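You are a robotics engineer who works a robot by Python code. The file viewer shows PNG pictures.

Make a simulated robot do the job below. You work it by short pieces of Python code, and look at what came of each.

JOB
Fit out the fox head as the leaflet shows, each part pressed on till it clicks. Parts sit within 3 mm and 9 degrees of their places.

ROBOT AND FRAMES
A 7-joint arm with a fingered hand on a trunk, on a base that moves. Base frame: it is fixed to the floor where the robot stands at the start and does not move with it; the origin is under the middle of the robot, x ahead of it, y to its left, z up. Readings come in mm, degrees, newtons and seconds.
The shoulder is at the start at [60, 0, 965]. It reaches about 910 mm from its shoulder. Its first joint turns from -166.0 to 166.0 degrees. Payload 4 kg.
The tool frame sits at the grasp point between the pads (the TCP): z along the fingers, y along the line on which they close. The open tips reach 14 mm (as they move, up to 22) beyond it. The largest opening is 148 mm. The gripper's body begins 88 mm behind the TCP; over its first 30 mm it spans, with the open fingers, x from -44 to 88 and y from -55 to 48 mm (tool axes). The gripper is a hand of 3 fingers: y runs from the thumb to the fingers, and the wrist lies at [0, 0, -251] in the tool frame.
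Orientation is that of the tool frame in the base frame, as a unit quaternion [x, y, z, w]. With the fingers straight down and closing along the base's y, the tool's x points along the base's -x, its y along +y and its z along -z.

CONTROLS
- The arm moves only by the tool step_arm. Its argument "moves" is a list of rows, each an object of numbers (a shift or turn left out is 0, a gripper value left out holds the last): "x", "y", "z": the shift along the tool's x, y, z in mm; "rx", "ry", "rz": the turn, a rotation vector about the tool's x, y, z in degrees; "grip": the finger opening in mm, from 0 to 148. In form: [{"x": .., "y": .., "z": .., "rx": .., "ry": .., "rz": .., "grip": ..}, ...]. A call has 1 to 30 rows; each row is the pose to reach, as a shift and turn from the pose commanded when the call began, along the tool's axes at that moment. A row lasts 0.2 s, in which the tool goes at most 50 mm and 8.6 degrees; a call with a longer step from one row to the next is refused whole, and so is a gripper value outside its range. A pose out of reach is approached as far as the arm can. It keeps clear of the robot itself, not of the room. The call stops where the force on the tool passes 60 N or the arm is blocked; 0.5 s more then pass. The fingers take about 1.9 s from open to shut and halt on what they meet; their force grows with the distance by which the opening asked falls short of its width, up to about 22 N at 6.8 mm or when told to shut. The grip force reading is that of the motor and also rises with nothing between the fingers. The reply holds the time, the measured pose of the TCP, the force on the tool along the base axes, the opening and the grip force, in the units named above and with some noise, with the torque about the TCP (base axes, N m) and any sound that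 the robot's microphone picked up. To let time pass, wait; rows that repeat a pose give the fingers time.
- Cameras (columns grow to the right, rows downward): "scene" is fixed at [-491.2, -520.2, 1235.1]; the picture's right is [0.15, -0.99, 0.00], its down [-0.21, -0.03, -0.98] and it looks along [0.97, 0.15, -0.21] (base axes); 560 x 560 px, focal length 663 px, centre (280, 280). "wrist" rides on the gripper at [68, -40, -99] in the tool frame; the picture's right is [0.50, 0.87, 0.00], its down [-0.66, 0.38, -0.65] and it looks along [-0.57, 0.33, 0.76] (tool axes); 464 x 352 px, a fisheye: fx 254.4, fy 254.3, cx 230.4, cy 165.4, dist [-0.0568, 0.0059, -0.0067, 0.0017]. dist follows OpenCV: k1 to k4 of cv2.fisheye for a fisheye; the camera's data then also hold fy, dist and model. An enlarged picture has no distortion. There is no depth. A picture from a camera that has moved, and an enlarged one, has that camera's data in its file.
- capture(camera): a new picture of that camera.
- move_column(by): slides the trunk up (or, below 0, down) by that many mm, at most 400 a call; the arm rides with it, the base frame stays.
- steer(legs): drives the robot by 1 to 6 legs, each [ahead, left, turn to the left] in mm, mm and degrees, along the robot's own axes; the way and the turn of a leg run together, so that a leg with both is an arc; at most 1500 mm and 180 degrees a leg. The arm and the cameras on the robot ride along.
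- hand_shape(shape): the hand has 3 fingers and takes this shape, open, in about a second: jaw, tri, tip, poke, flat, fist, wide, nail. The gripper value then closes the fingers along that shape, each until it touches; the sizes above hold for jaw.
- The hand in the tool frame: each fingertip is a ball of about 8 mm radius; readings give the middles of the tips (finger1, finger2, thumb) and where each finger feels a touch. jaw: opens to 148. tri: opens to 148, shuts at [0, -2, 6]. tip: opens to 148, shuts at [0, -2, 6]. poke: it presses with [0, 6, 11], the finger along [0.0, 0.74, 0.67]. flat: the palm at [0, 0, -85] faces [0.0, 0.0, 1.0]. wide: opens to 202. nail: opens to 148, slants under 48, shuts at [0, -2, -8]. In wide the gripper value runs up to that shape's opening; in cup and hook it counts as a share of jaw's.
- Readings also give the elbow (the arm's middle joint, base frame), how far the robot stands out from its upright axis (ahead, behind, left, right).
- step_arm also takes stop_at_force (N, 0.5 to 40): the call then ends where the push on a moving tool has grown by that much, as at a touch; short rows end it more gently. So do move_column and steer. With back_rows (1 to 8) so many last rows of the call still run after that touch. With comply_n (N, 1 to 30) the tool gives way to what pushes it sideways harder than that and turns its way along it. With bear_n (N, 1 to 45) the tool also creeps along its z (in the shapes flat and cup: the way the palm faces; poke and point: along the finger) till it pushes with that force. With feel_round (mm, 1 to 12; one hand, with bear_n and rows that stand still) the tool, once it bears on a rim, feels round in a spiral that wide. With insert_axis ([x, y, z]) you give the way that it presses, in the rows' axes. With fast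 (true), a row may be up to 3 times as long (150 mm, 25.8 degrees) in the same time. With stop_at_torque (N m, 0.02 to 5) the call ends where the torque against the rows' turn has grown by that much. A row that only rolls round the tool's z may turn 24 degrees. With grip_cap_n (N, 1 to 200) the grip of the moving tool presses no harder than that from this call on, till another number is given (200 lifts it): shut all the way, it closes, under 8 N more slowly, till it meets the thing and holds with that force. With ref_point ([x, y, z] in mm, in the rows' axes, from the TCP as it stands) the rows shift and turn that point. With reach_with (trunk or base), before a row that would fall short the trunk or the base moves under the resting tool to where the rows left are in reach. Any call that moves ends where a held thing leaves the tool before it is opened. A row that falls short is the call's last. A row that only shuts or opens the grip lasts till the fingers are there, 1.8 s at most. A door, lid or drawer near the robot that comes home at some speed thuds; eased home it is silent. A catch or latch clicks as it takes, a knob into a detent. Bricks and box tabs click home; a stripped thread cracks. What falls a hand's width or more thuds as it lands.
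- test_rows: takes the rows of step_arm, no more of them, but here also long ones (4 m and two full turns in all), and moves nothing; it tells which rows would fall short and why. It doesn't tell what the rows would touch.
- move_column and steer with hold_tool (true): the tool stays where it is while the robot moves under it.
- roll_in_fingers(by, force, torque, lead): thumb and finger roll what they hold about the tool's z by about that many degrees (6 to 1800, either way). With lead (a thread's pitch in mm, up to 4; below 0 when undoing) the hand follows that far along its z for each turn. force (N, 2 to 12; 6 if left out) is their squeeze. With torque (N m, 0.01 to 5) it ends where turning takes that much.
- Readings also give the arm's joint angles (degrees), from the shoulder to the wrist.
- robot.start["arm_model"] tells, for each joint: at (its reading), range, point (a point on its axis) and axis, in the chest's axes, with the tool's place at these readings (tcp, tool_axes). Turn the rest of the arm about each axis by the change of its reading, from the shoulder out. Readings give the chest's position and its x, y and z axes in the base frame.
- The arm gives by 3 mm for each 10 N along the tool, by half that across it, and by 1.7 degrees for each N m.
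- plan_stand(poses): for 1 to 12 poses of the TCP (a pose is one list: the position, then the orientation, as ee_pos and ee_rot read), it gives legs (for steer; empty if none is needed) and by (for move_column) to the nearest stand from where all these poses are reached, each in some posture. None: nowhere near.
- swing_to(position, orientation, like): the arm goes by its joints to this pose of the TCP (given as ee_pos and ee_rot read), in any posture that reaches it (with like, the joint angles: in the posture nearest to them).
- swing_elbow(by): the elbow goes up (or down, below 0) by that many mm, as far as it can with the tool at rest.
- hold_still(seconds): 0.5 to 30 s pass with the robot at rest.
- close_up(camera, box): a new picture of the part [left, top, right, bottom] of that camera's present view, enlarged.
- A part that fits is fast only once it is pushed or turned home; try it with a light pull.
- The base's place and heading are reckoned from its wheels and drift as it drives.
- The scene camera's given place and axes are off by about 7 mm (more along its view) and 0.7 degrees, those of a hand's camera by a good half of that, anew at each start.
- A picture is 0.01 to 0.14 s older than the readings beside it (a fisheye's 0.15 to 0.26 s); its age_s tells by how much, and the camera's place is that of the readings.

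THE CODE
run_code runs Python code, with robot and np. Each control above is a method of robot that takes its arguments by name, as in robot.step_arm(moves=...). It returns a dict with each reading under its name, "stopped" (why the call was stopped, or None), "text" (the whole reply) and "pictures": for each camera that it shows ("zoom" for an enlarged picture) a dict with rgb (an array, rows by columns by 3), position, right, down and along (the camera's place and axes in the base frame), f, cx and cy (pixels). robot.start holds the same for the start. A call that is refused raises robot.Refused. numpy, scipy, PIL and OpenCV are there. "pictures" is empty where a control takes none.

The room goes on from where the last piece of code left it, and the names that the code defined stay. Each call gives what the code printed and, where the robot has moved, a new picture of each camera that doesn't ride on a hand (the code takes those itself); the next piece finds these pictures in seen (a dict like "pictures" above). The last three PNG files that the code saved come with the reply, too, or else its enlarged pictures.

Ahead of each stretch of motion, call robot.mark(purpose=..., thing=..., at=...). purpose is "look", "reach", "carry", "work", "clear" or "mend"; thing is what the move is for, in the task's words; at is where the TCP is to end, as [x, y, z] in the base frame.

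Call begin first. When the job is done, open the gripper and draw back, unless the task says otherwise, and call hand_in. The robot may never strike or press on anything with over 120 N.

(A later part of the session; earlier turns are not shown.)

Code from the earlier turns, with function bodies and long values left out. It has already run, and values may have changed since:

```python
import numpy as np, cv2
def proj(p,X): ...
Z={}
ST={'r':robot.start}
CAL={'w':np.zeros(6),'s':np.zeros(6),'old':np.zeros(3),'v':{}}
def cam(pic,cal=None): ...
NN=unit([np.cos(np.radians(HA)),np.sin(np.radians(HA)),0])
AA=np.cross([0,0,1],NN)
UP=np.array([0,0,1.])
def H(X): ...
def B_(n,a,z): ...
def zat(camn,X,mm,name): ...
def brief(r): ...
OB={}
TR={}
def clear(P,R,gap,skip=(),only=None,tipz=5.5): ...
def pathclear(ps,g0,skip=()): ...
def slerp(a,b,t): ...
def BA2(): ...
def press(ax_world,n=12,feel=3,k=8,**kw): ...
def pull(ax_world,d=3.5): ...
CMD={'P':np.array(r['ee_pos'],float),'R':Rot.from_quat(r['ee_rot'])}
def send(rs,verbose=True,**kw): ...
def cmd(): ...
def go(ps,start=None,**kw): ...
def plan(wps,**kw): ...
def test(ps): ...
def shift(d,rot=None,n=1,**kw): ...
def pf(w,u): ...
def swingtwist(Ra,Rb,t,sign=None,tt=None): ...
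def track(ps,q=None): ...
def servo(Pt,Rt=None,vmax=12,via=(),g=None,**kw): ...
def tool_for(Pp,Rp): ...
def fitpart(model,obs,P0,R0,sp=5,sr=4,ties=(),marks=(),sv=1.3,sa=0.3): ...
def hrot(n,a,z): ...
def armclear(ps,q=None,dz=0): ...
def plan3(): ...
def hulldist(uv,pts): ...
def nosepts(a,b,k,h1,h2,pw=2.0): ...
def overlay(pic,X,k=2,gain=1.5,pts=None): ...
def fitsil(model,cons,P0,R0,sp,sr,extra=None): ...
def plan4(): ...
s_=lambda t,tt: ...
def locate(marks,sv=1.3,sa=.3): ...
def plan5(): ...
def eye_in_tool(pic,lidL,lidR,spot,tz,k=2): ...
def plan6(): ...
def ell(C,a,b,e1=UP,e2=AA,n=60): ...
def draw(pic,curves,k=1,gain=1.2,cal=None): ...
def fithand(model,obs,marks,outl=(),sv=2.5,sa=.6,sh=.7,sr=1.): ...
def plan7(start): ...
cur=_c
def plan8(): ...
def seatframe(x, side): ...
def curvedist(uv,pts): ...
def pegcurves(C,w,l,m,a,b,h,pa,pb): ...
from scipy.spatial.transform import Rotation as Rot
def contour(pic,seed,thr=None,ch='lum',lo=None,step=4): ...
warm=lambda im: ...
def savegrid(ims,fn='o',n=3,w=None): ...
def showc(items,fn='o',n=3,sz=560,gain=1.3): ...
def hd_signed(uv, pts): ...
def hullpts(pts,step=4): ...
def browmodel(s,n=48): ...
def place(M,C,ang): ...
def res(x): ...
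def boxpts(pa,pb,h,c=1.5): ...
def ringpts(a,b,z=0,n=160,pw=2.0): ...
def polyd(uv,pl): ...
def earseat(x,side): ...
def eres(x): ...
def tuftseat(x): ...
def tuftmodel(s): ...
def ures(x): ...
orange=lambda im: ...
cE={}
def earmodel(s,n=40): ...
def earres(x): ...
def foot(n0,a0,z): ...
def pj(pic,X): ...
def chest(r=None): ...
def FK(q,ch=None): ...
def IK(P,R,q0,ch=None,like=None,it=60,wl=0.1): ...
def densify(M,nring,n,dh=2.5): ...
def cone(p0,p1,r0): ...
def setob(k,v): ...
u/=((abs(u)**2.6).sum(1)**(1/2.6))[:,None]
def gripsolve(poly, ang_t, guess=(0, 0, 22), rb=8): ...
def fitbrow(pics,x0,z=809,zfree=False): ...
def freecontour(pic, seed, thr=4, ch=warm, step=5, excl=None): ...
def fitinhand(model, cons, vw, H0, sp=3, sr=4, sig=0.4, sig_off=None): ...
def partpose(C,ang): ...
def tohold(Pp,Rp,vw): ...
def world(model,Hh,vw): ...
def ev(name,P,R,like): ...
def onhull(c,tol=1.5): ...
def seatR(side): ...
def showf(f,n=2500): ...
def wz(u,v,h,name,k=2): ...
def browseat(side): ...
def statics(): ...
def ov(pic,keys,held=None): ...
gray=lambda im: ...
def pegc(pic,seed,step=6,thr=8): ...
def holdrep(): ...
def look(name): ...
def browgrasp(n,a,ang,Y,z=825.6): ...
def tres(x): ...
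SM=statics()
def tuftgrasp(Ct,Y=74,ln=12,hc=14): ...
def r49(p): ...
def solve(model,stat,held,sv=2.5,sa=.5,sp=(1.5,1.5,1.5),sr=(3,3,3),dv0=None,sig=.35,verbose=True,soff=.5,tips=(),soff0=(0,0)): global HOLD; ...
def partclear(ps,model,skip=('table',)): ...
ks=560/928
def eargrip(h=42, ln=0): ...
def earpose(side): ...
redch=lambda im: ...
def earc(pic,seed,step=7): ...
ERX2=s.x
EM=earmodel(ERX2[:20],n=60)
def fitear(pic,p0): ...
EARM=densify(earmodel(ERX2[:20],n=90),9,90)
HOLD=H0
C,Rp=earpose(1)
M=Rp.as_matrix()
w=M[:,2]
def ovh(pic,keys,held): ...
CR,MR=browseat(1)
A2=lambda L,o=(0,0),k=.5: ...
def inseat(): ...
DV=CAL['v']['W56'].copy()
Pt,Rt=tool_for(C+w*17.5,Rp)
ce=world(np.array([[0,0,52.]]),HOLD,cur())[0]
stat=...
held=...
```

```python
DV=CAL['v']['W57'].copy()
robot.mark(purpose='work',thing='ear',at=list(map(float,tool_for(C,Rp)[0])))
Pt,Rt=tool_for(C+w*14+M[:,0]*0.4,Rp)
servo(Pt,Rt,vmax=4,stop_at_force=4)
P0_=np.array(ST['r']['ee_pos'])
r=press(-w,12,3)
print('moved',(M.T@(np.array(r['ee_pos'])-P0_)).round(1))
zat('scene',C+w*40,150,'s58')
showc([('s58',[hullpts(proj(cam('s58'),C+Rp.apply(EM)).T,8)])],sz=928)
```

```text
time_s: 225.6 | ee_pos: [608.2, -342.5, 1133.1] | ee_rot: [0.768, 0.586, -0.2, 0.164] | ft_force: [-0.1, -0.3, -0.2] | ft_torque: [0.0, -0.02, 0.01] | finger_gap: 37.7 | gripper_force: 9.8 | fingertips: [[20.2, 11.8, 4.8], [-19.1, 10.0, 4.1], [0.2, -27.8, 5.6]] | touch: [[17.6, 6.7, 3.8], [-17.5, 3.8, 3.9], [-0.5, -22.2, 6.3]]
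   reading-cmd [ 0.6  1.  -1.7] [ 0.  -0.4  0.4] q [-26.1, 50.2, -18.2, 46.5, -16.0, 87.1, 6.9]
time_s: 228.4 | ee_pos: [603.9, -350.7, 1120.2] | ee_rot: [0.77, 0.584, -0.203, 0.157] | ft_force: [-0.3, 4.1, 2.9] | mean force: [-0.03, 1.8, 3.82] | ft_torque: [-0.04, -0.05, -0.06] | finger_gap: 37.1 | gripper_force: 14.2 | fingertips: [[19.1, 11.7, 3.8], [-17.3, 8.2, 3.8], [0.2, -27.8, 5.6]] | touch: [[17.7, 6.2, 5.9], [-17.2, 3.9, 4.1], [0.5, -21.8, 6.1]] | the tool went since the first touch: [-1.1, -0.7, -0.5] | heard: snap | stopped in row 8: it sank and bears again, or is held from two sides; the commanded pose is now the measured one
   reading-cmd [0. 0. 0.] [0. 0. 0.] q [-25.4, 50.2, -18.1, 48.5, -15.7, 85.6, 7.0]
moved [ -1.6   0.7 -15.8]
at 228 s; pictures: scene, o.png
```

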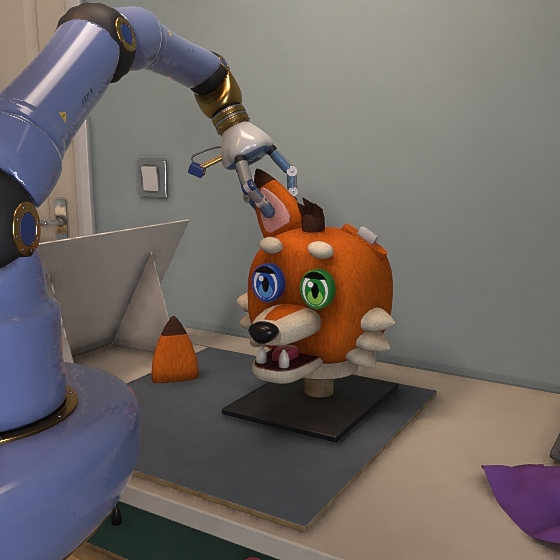

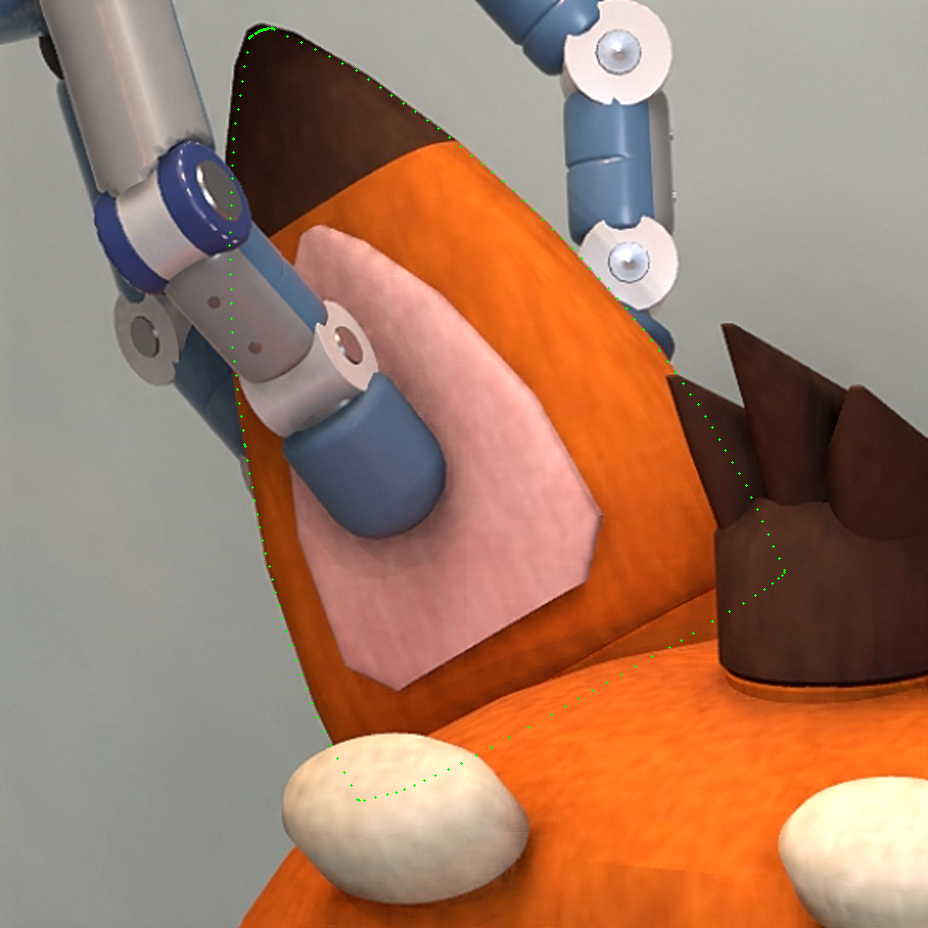

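```python
r=pull(w,4.5)
print('force along w',np.dot(r['mean force'],w).round(1), r['finger_gap'])
setob('earRm',C+Rp.apply(EARM)); CE1,RE1=C.copy(),Rp
setob('ear2',place(EARM,B_(ERX2[23],ERX2[24],809),ERX2[25]))
Pe,Re=eargrip(43,4); C2_,R2_=partpose(B_(ERX2[23],ERX2[24],809),ERX2[25]); Pg,Rg=C2_+R2_.apply(Pe),R2_*Re; print(H(Pg))
print([clear(Pg+UP*h,Rg,72) for h in (0,20,40,60,80,110,160,220)])
P,R=cmd(); Ptrue,_=tool_for(C,Rp); off=Ptrue+w*3-P; print('off',H(off))
wps=[(P+w*45-NN*4,R,84),(P+w*72-NN*40,R,84),(B_(585,5,1130),slerp(R,Rg,.4),80),(Pg+UP*150-AA*18-NN*8,slerp(R,Rg,.9),74),(Pg+UP*85-DV[:3],Rg,72),(Pg+UP*40-DV[:3],Rg,72)]
ps=plan(wps,vmax=42,wmax=8.4); print(len(ps)); test(ps)
for p in ps: print(H(p[0]).round(),clear(p[0]+off,p[1],80))
print(armclear(ps))
```

```text
time_s: 229.5 | ee_pos: [604.5, -350.4, 1122.2] | ee_rot: [0.77, 0.584, -0.203, 0.157] | ft_force: [-2.6, 0.3, -5.1] | mean force: [-2.37, -0.13, -4.71] | ft_torque: [0.01, -0.04, -0.04] | finger_gap: 36.5 | gripper_force: 14.0 | fingertips: [[19.0, 10.8, 3.4], [-17.3, 8.2, 3.8], [0.2, -27.8, 5.6]] | touch: [[18.3, 6.0, 5.7], [-16.9, 2.2, 3.8], [-0.9, -22.6, 7.3]]
   reading-cmd [-0.3 -1.8 -1.9] [0. 0. 0.] q [-25.4, 50.2, -18.1, 48.2, -15.7, 85.9, 7.0]
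force along w -4.6 36.5
r [-6.2 30.1] tips [[26.1, -21.2, 44.0], [-26.1, -21.2, 44.0], [0.0, 23.9, 40.9]]
[613.8  67.5 857.7]
[{'ear2': (9.6, 'f1')}, {'ear2': (12.8, 'f1')}, {'ear2': (17.7, 'f1')}, {'ear2': (21.5, 'ft')}, {'ear2': (26.3, 'ft')}, {}, {}, {}]
off [-2.6 -0.9 -0.8]
21
21 every row is in reach
[ 689.  -81. 1144.] {'earRm': (16.6, 'f2')}
[ 672.  -64. 1173.] {'earRm': (14.4, 'f2')}
[ 648.  -53. 1183.] {'earRm': (16.4, 'f2')}
[ 638.  -44. 1175.] {'earRm': (18.3, 'f2')}
[ 628.  -35. 1166.] {'earRm': (29.2, 'f2')}
[ 618.  -25. 1158.] {}
[ 608.  -16. 1150.] {}
[ 599.   -8. 1140.] {}
[ 594.    0. 1130.] {}
[ 590.    7. 1118.] {}
[ 590.   14. 1105.] {}
[ 592.   19. 1091.] {}
[ 594.   25. 1076.] {}
[ 597.   30. 1062.] {}
[ 599.   35. 1047.] {}
[ 602.   41. 1032.] {}
[ 604.   46. 1018.] {}
[608.  53. 995.] {}
[616.  64. 957.] {}
[618.  68. 917.] {'ear2': (25.7, 'ft')}
[618.  68. 898.] {'ear2': (19.6, 'f2')}
({}, array([-42.,  60., -32.,  71.,  30.,  60., 137.]), np.float64(0.0), array([ 342.7,   40.3, 1295.9]))
at 230 s; pictures: scene
```

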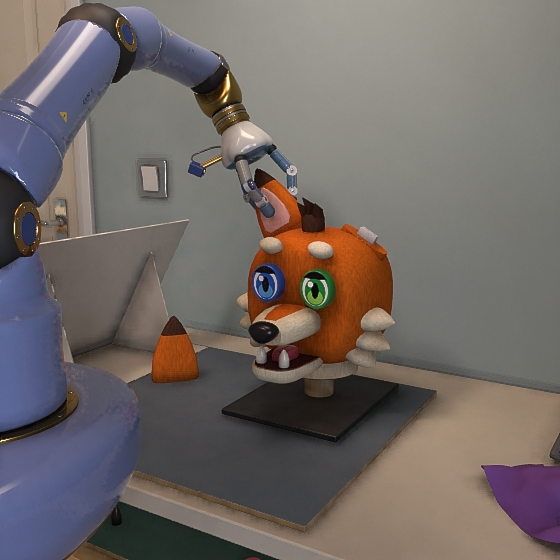

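```python
def dense(ps,start,k=4):
    o=[]; a=start
    for b in ps:
        o+=[(a[0]+(b[0]-a[0])*t/k,slerp(a[1],b[1],t/k),b[2]) for t in range(1,k+1)]; a=b
    return o
wps[1]=(P+w*76-NN*45,R,86)
ps=plan(wps,vmax=42,wmax=8.4)
dm=min(clear(p[0]+off,p[1],80,only=None).get('earRm',(99,))[0] for p in dense(ps[:8],(P,R))); print(dm)
if dm>9:
    robot.mark(purpose='clear',thing='ear',at=list(map(float,wps[1][0])))
    send([dict(grip=82)],verbose=False)
    robot.mark(purpose='reach',thing='second ear',at=list(map(float,Pg)))
    go(ps)
    look('W59'); zat('wrist',C2_+UP*60,135,'w59'); zat('scene',C2_+UP*70,150,'s59'); zat('scene',CE1+w*50,160,'s59e')
    cE['w59']=onhull(earc('w59',(260,200)),2.0)
    p59=fitear('w59',np.r_[ERX2[23:25],809,ERX2[25]])
    showc([('w59',[cE['w59'],hullpts(proj(cam('w59'),place(EM,B_(*p59[:3]),p59[3])).T,8)]),('s59',[hullpts(proj(cam('s59'),OB['ear2']).T,8)]),('s59e',[hullpts(proj(cam('s59e'),OB['earRm']).T,8)])],sz=620,n=3)
    print(H(cur()[0]),H(cmd()[0]))
```

```text
13.3
time_s: 236.5 | ee_pos: [595.6, -172.9, 895.8] | ee_rot: [0.849, -0.528, -0.022, 0.029] | ft_force: [-0.6, 0.3, 0.0] | ft_torque: [-0.01, 0.01, -0.01] | finger_gap: 72.4 | gripper_force: 0.0 | fingertips: [[38.4, 22.0, 6.0], [-37.9, 22.3, 5.8], [0.6, -44.5, 6.5]]
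   reading-cmd [-2.9  0.4 -2.6] [0.3 0.3 0. ] q [-40.9, 59.7, -30.3, 71.5, 28.2, 60.1, 137.9]
[614.5  69.4 804.4 -41.8] 12.5
[611.8  64.2 895.5] [618.4  67.5 898.4]
at 237 s; pictures: scene, o.png
```

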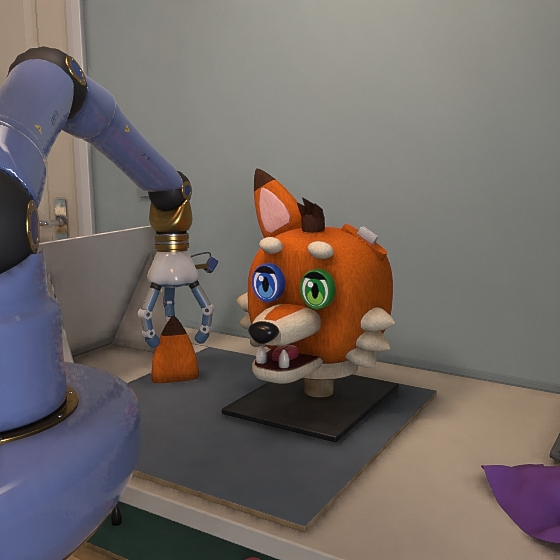

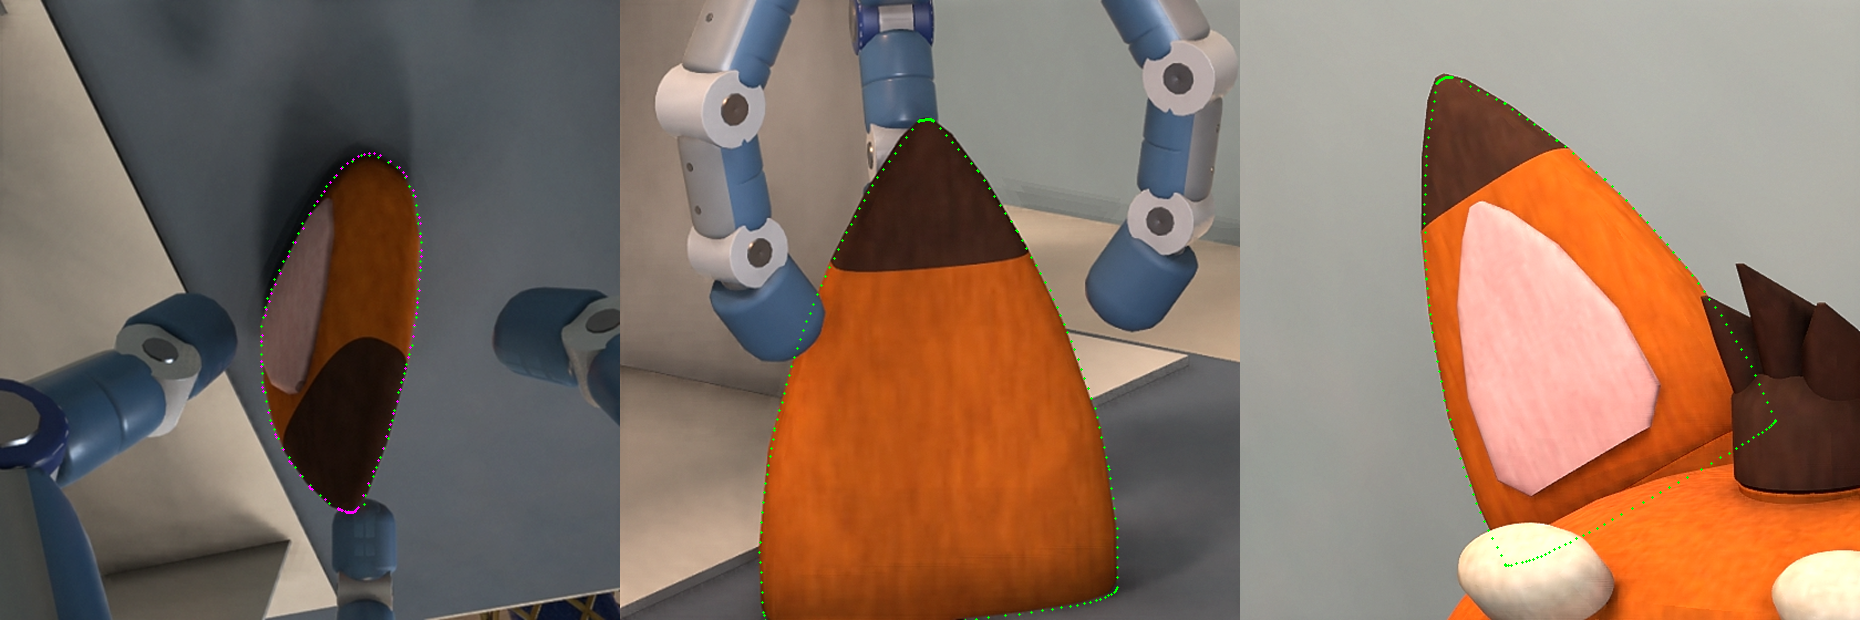

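```python
look('W59'); zat('wrist',C2_+UP*60,115,'w59')
cE['w59']=onhull(earc('w59',(260,200)),2.0)
p59=fitear('w59',np.r_[ERX2[23:25],809,ERX2[25]])
Pc,Rc=cur(); tips=Pc+Rc.apply(np.array(ST['r']['fingertips'])); 
showc([('w59',[cE['w59'],hullpts(proj(cam('w59'),place(EM,B_(*p59[:3]),p59[3])).T,8)]),('s59',[np.concatenate([hullpts(proj(cam('s59'),t+8*u[:300]/np.linalg.norm(u[:300],axis=1)[:,None]).T) for t in tips])])],sz=928,n=2,gain=1.8)
print(H(cur()[0]),H(cmd()[0]))
```

```text
[614.5  69.4 804.5 -41.7] 13.0
[611.8  64.2 895.5] [618.4  67.5 898.4]
at 237 s; pictures: o.png
```

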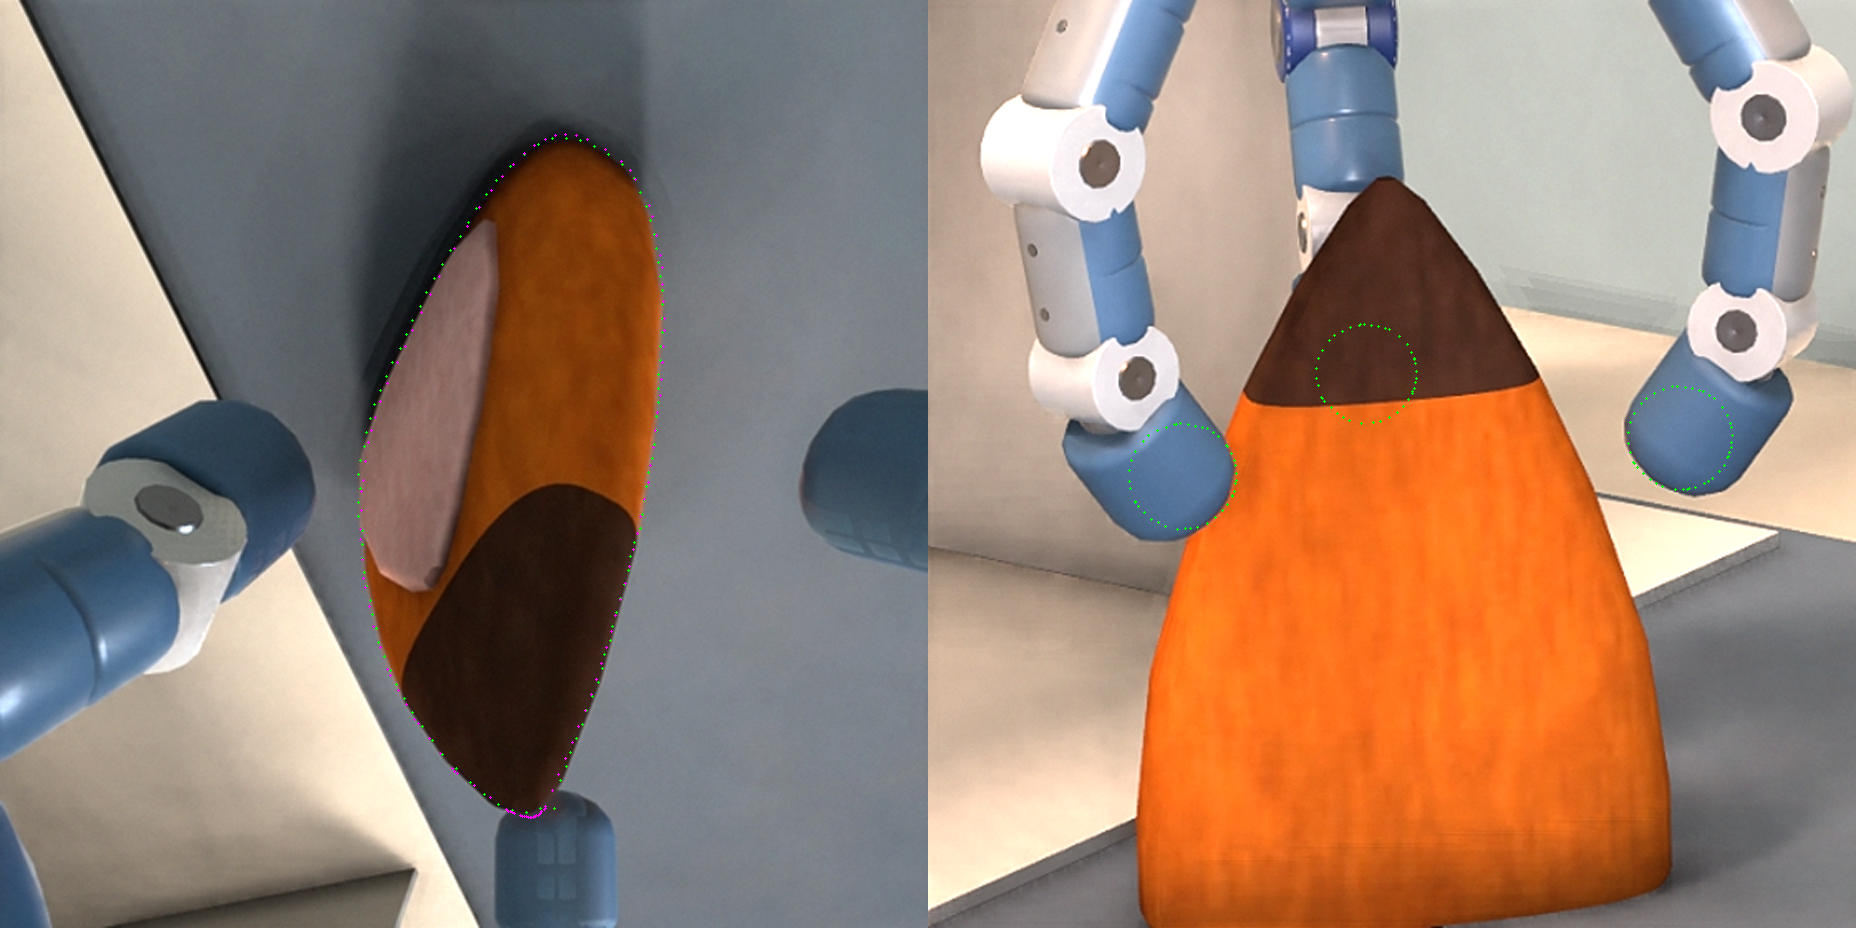

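```python
C2_,R2_=partpose(B_(616.7,69.7,808),-41.7); Pg,Rg=C2_+R2_.apply(Pe),R2_*Re; print(H(Pg))
servo(Pg,Rg,vmax=14,g=60,stop_at_force=3)
if not ST['r']['stopped']:
    send([dict(grip=0)],grip_cap_n=14)
look('W60'); zat('wrist',C2_+UP*58,135,'w60'); zat('scene',C2_+UP*60,150,'s60')
HOLD=tohold(C2_,R2_,cur()); holdrep()
showc([ovh('w60',[],EM),ovh('s60',[],EM)],sz=928,n=2,gain=1.6)
print(H(cur()[0]),H(cmd()[0]))
```

```text
[612.9  65.4 856.7]
time_s: 238.6 | ee_pos: [598.7, -173.6, 857.6] | ee_rot: [0.847, -0.53, -0.015, 0.03] | ft_force: [-0.5, -0.1, 0.0] | ft_torque: [0.0, -0.01, 0.01] | finger_gap: 59.2 | gripper_force: 0.1 | fingertips: [[32.9, 18.2, 6.7], [-32.6, 18.9, 5.4], [-0.5, -38.2, 6.2]]
   reading-cmd [-1.2 -1.  -1.9] [0.3 0.1 0.3] q [-40.4, 63.6, -29.2, 70.9, 29.4, 56.1, 138.1]
time_s: 240.3 | ee_pos: [599.2, -173.1, 857.5] | ee_rot: [0.847, -0.53, -0.015, 0.03] | ft_force: [-0.1, -0.3, 0.3] | mean force: [-0.04, -0.07, -0.11] | ft_torque: [0.0, -0.02, 0.03] | finger_gap: 35.0 | gripper_force: 10.1 | fingertips: [[18.6, 14.4, 4.4], [-16.5, 11.3, 3.4], [0.8, -25.5, 5.9]] | touch: [[17.4, 9.1, 6.3], [-14.5, 6.6, 4.5], [-0.5, -19.8, 6.6]]
   reading-cmd [-0.7 -0.5 -2. ] [0.3 0.1 0.3] q [-40.4, 63.6, -29.2, 70.8, 29.4, 56.2, 138.2]
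HOLD [-0.6 -6.6 49.1] [ 3.7 -0.1  0.2]
[614.9  66.8 857.4] [619.4  68.7 859.5]
at 240 s; pictures: scene, o.png
```

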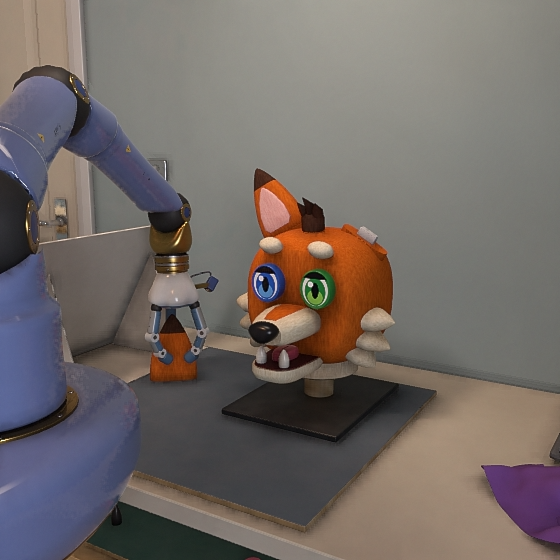

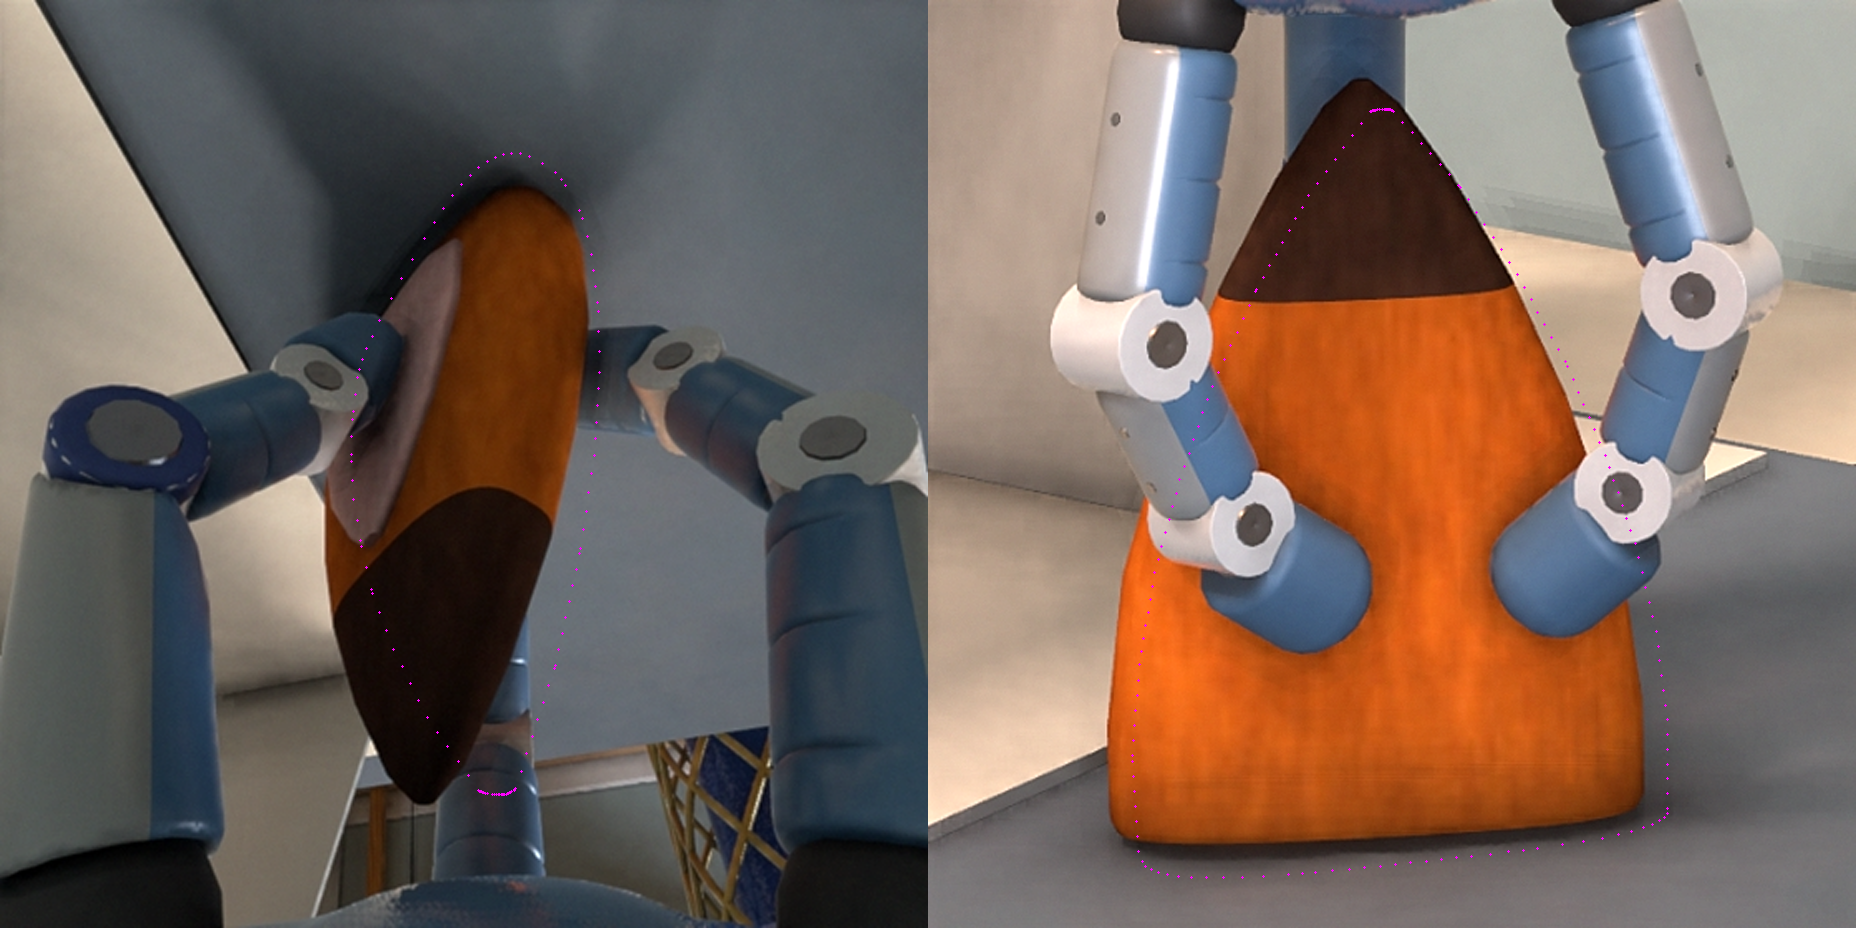

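```python
held=[('w60',A2([(385,310),(420,262),(460,220),(495,193),(520,187),(548,195),(573,222),(585,275),(588,325),(582,390),(570,455),(553,525),(535,595),(510,660),(485,725),(460,775),(435,802),(415,803),(395,782),(365,725),(345,665),(334,620),(326,560),(326,505)])),
 ('s60',A2([(1362,78),(1385,92),(1440,160),(1480,225),(1513,287),(1575,425),(1630,620),(1642,710),(1644,790),(1630,812),(1560,825),(1400,839),(1250,844),(1140,842),(1113,825),(1107,750),(1112,660),(1125,570),(1145,505),(1220,293),(1262,205),(1320,112)],(928,0),ks))]
solve(EM,[],held,dv0=DV,sv=1.5,sa=.2,sp=(6,8,4),sr=(8,4,4),soff=.7); holdrep()
showc([ovh('w60',[],EM),ovh('s60',[],EM)],sz=700,n=2,gain=1.6)
C,Rp=earpose(-1); M=Rp.as_matrix(); w=M[:,2]
Cp,Cr=chest()
for da in (0,130,170,210):
    ch2=(Cp-AA*da,Cr); S2=ch2[0]+Cr[:,0]*60
    for up in (0,30): ev('da%d up%d'%(da,up),*[x for x in (tool_for(C+w*up,Rp)[0]+NN*4,tool_for(C+w*up,Rp)[1])],[15,50,10,40,10,90,-20])
print(H(S2))
```

```text
view d [-3.7 -0.1  0.5] [0.3 0.2 0.4] hold d [-4.9  1.3 -1.9 -4.8 -1.2  6.5] soff [ 0.1 -0.2] cost 12.9
HOLD [-5.5 -5.3 47.1] [-1.1 -1.1  6.7]
da0 up0 [ 25.  65.  15.  20.  16. 107. -22.] 16.4 dist 663 elbow [ 388. -279. 1267.]
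da0 up30 [ 26.  63.  15.  20.  16. 109. -22.] 28.6 dist 663 elbow [ 382. -284. 1278.]
da130 up0 [ 17.  53.  15.  42.  19.  92. -15.] 0.0 dist 643 elbow [ 378. -356. 1327.]
da130 up30 [ 17.  56.  15.  33.  18.  99. -14.] 0.0 dist 654 elbow [ 384. -360. 1315.]
da170 up0 [ 14.  51.  15.  46.  19.  89. -13.] 0.0 dist 636 elbow [ 375. -379. 1339.]
da170 up30 [ 14.  52.  15.  39.  19.  94. -12.] 0.0 dist 646 elbow [ 378. -383. 1333.]
da210 up0 [ 10.  50.  15.  49.  19.  85. -10.] 0.0 dist 631 elbow [ 373. -402. 1346.]
da210 up30 [11. 50. 15. 43. 19. 91. -9.] 0.0 dist 641 elbow [ 375. -406. 1342.]
[  97.9 -356.1 1153.9]
at 240 s; pictures: o.png
```

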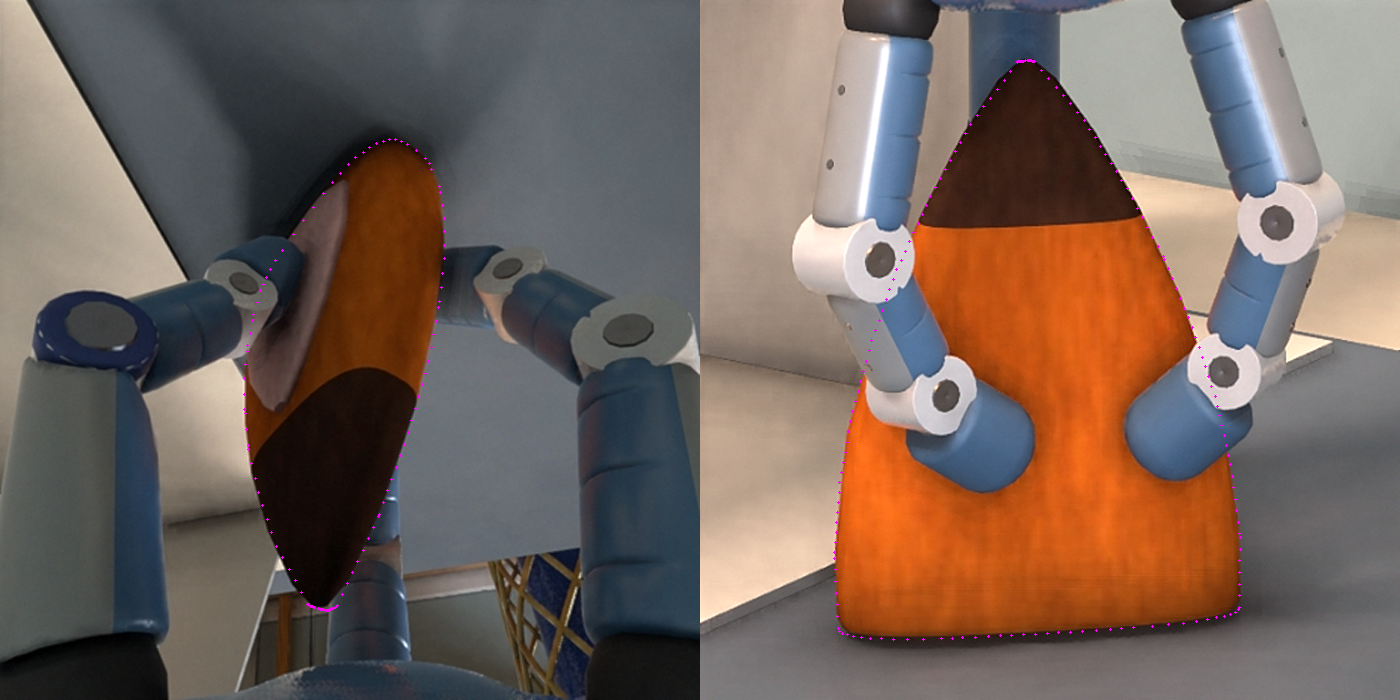

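```python
OB.pop('ear2',None); TR.pop('ear2',None)
Pt,Rt=tool_for(C+w*32,Rp); P,R=cmd(); print(H(Pt))
Pq=B_(540,H(Pt)[1]+190,1182)
wps=[(P+UP*60-AA*3,R,0),(B_(590,40,1020),slerp(R,Rt,.3),0),(B_(552,-20,1150),slerp(R,Rt,.7),0),(Pq,Rt,0)]
ps=plan(wps,vmax=40,wmax=8.2); print(len(ps)); test(ps); print(pathclear(ps[1:],36,skip=('table',))); print(armclear(ps)); print(partclear(ps,EARM[::5]))
ride=[(Pq+(-AA*190+NN*9)*t,Rt,0) for t in np.linspace(0,1,20)]; print('ride',pathclear(ride,36),partclear(ride,EARM[::5]))
showc([('W38',[pj('W38',foot(45,-337,0)),pj('W38',foot(36,-147,0))]),('W39',[pj('W39',foot(45,-337,0)),pj('W39',foot(36,-147,0))])],sz=928,n=2,gain=1.5)
```

```text
[ 687.2 -295.9 1152.5]
20
20 every row is in reach
{}
({}, array([  1.,  19., -12.,  89.,  34.,  84., -28.]), np.float64(0.0), array([ 238.7, -156.3, 1461.3]))
{}
ride {} {}
at 240 s; pictures: scene, o.png
```

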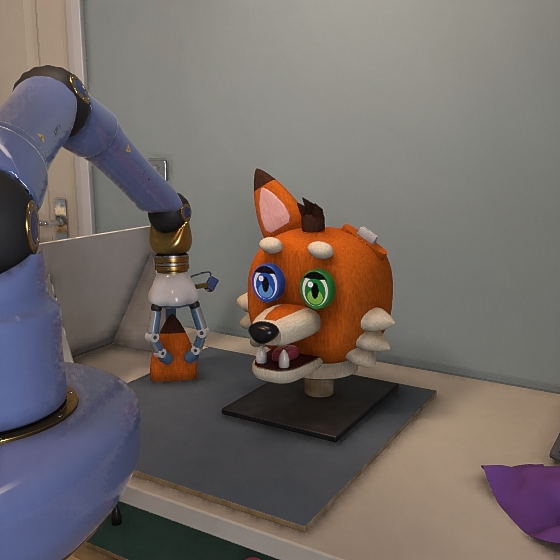

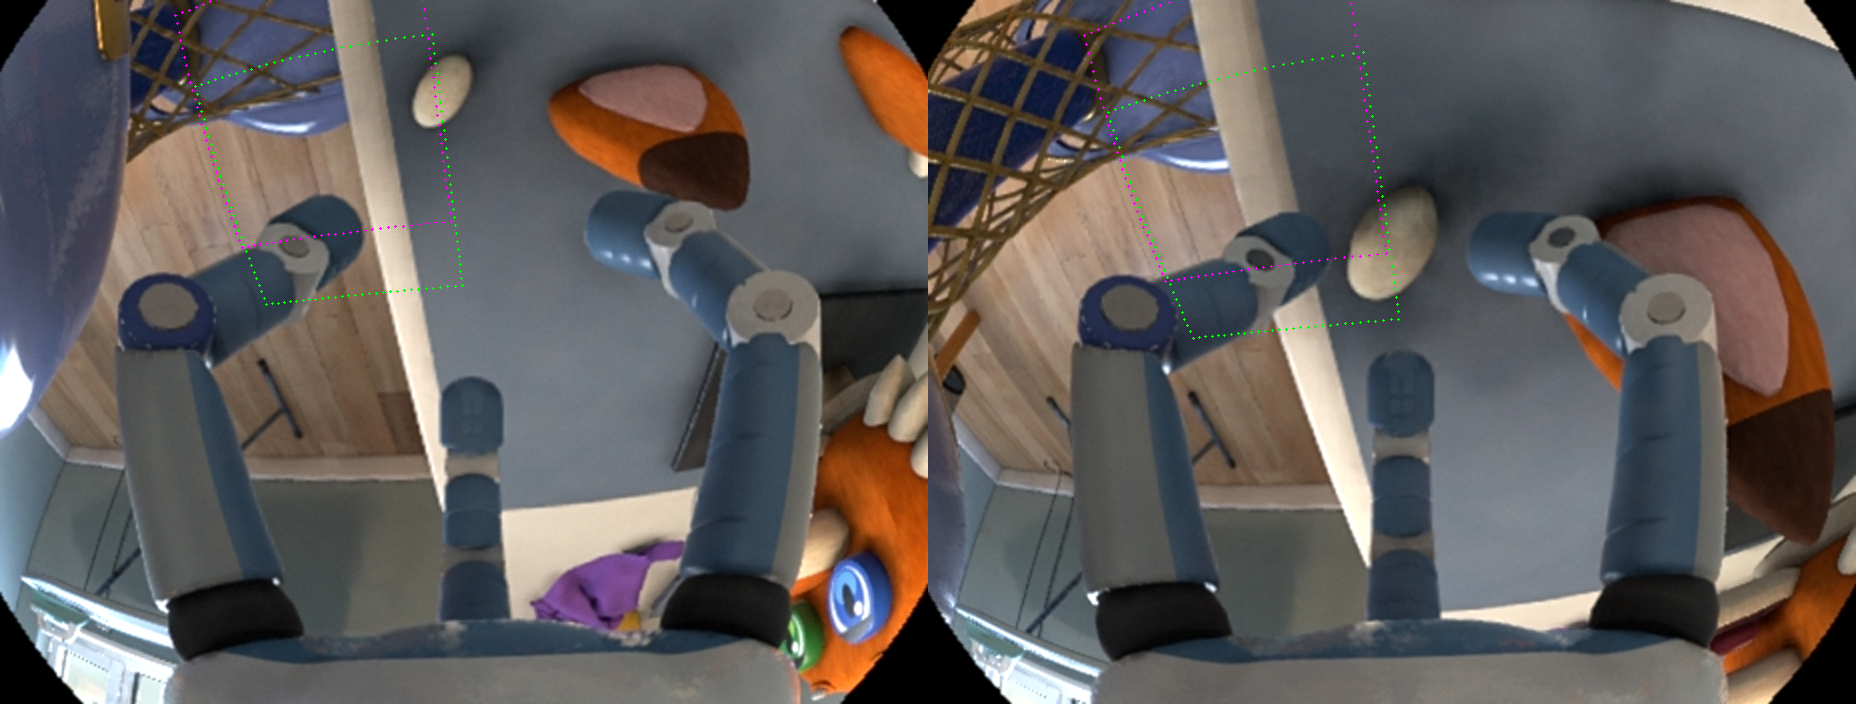

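```python
G_=np.array([B_(n,a,z) for n in range(100,301,40) for a in range(-660,-460,40) for z in (0,200)])
res_=[]
for k in [k for k in Z if k[0]=='W' and k[1:].isdigit()]:
    o=Z[k]['position']; t=(o[2]-803)/(o[2]-G_[:,2]); nx=(o+(G_-o)*t[:,None])@NN
    d=(G_-o)@Z[k]['along']; ok=(nx<305)&(d>0)
    if ok.any():
        uv=pj(k,G_[ok]); n_=((uv[:,0]>0)&(uv[:,0]<464)&(uv[:,1]>0)&(uv[:,1]<320)).sum()
        if n_: res_.append((n_,k,ok))
res_.sort(key=lambda x:-x[0]); print([(a,b) for a,b,_ in res_],len(G_))
if res_: showc([(k,[pj(k,G_[ok])]) for _,k,ok in res_[:4]],sz=800,n=2,gain=1.5)
```

```text
[(np.int64(40), 'W1'), (np.int64(10), 'W38')] 60
at 240 s; pictures: o.png
```

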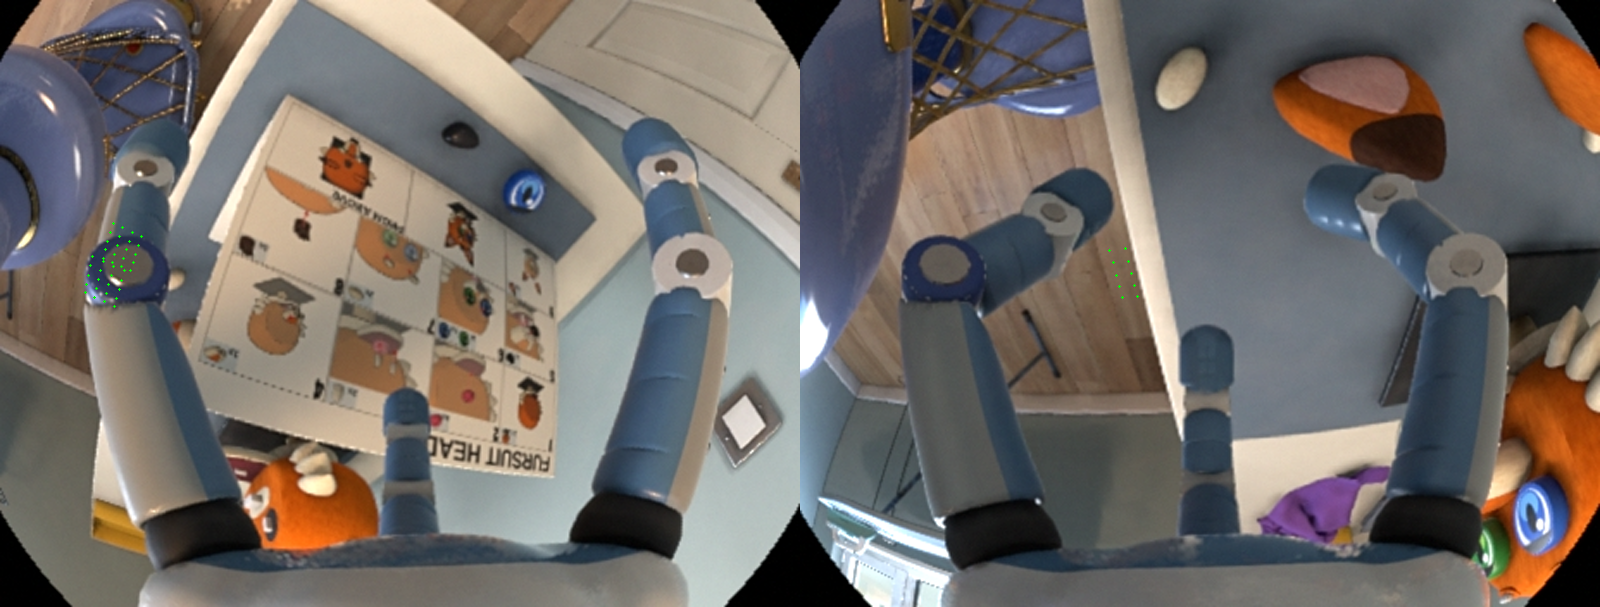

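```python
robot.mark(purpose='carry',thing='second ear',at=list(map(float,tool_for(C,Rp)[0])))
go(ps)
if ST['r']['stopped'] is None and ST['r']['finger_gap']>28:
    r=robot.steer(legs=[[10,-185,0]]); ST['r']=r; brief(r); print(r['stopped'],r['robot x, y, heading'],r['joint angles'])
    CMD['P']=np.array(r['ee_pos'],float); CMD['R']=Rot.from_quat(r['ee_rot'])
    print(H(CMD['P']),H(np.r_[r['robot x, y, heading'][:2],0]))
    look('W61')
    ce=world(np.array([[0,0,52.]]),HOLD,cur())[0]
    zat('wrist',ce,140,'w61h'); zat('scene',ce,170,'s61')
    showc([ovh('w61h',[],EM),ovh('s61',[],EM),('W61',[pj('W61',np.r_[SM['bpM'][::3],SM['bpN'][::3],SM['tpM'][::3],SM['epL']])])],sz=928,n=2,gain=1.4)
```

```text
time_s: 244.7 | ee_pos: [460.9, -305.2, 1182.2] | ee_rot: [0.766, 0.585, 0.22, -0.149] | ft_force: [-0.5, -0.1, -0.1] | ft_torque: [0.02, 0.03, -0.02] | finger_gap: 35.3 | gripper_force: 10.2 | fingertips: [[18.9, 12.5, 3.7], [-17.3, 10.4, 4.2], [-0.2, -26.5, 5.9]] | touch: [[18.1, 6.9, 6.8], [-17.0, 3.9, 4.6], [0.5, -21.3, 5.4]]
   reading-cmd [ 0.5 -0.9  0.2] [-0.2  0.   0.2] q [0.9, 19.2, -11.9, 88.8, 33.4, 84.1, -27.8]
time_s: 246.8 | ee_pos: [397.4, -475.7, 1183.3] | ee_rot: [0.766, 0.585, 0.219, -0.151] | ft_force: [-0.2, 0.1, -0.3] | ft_torque: [-0.01, -0.02, -0.01] | finger_gap: 36.7 | gripper_force: 9.8 | fingertips: [[18.9, 12.5, 3.7], [-17.3, 10.4, 4.2], [-0.2, -26.5, 5.9]] | touch: [[18.5, 6.5, 7.1], [-17.6, 5.6, 5.2], [-0.1, -21.4, 6.2]]
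None [-83.1, -317.6, -23.3] [0.8, 19.2, -11.9, 88.8, 33.3, 84.1, -27.6]
[ 547.7 -290.3 1183.3] [  43.1 -325.5    0. ]
at 247 s; pictures: scene, o.png
```

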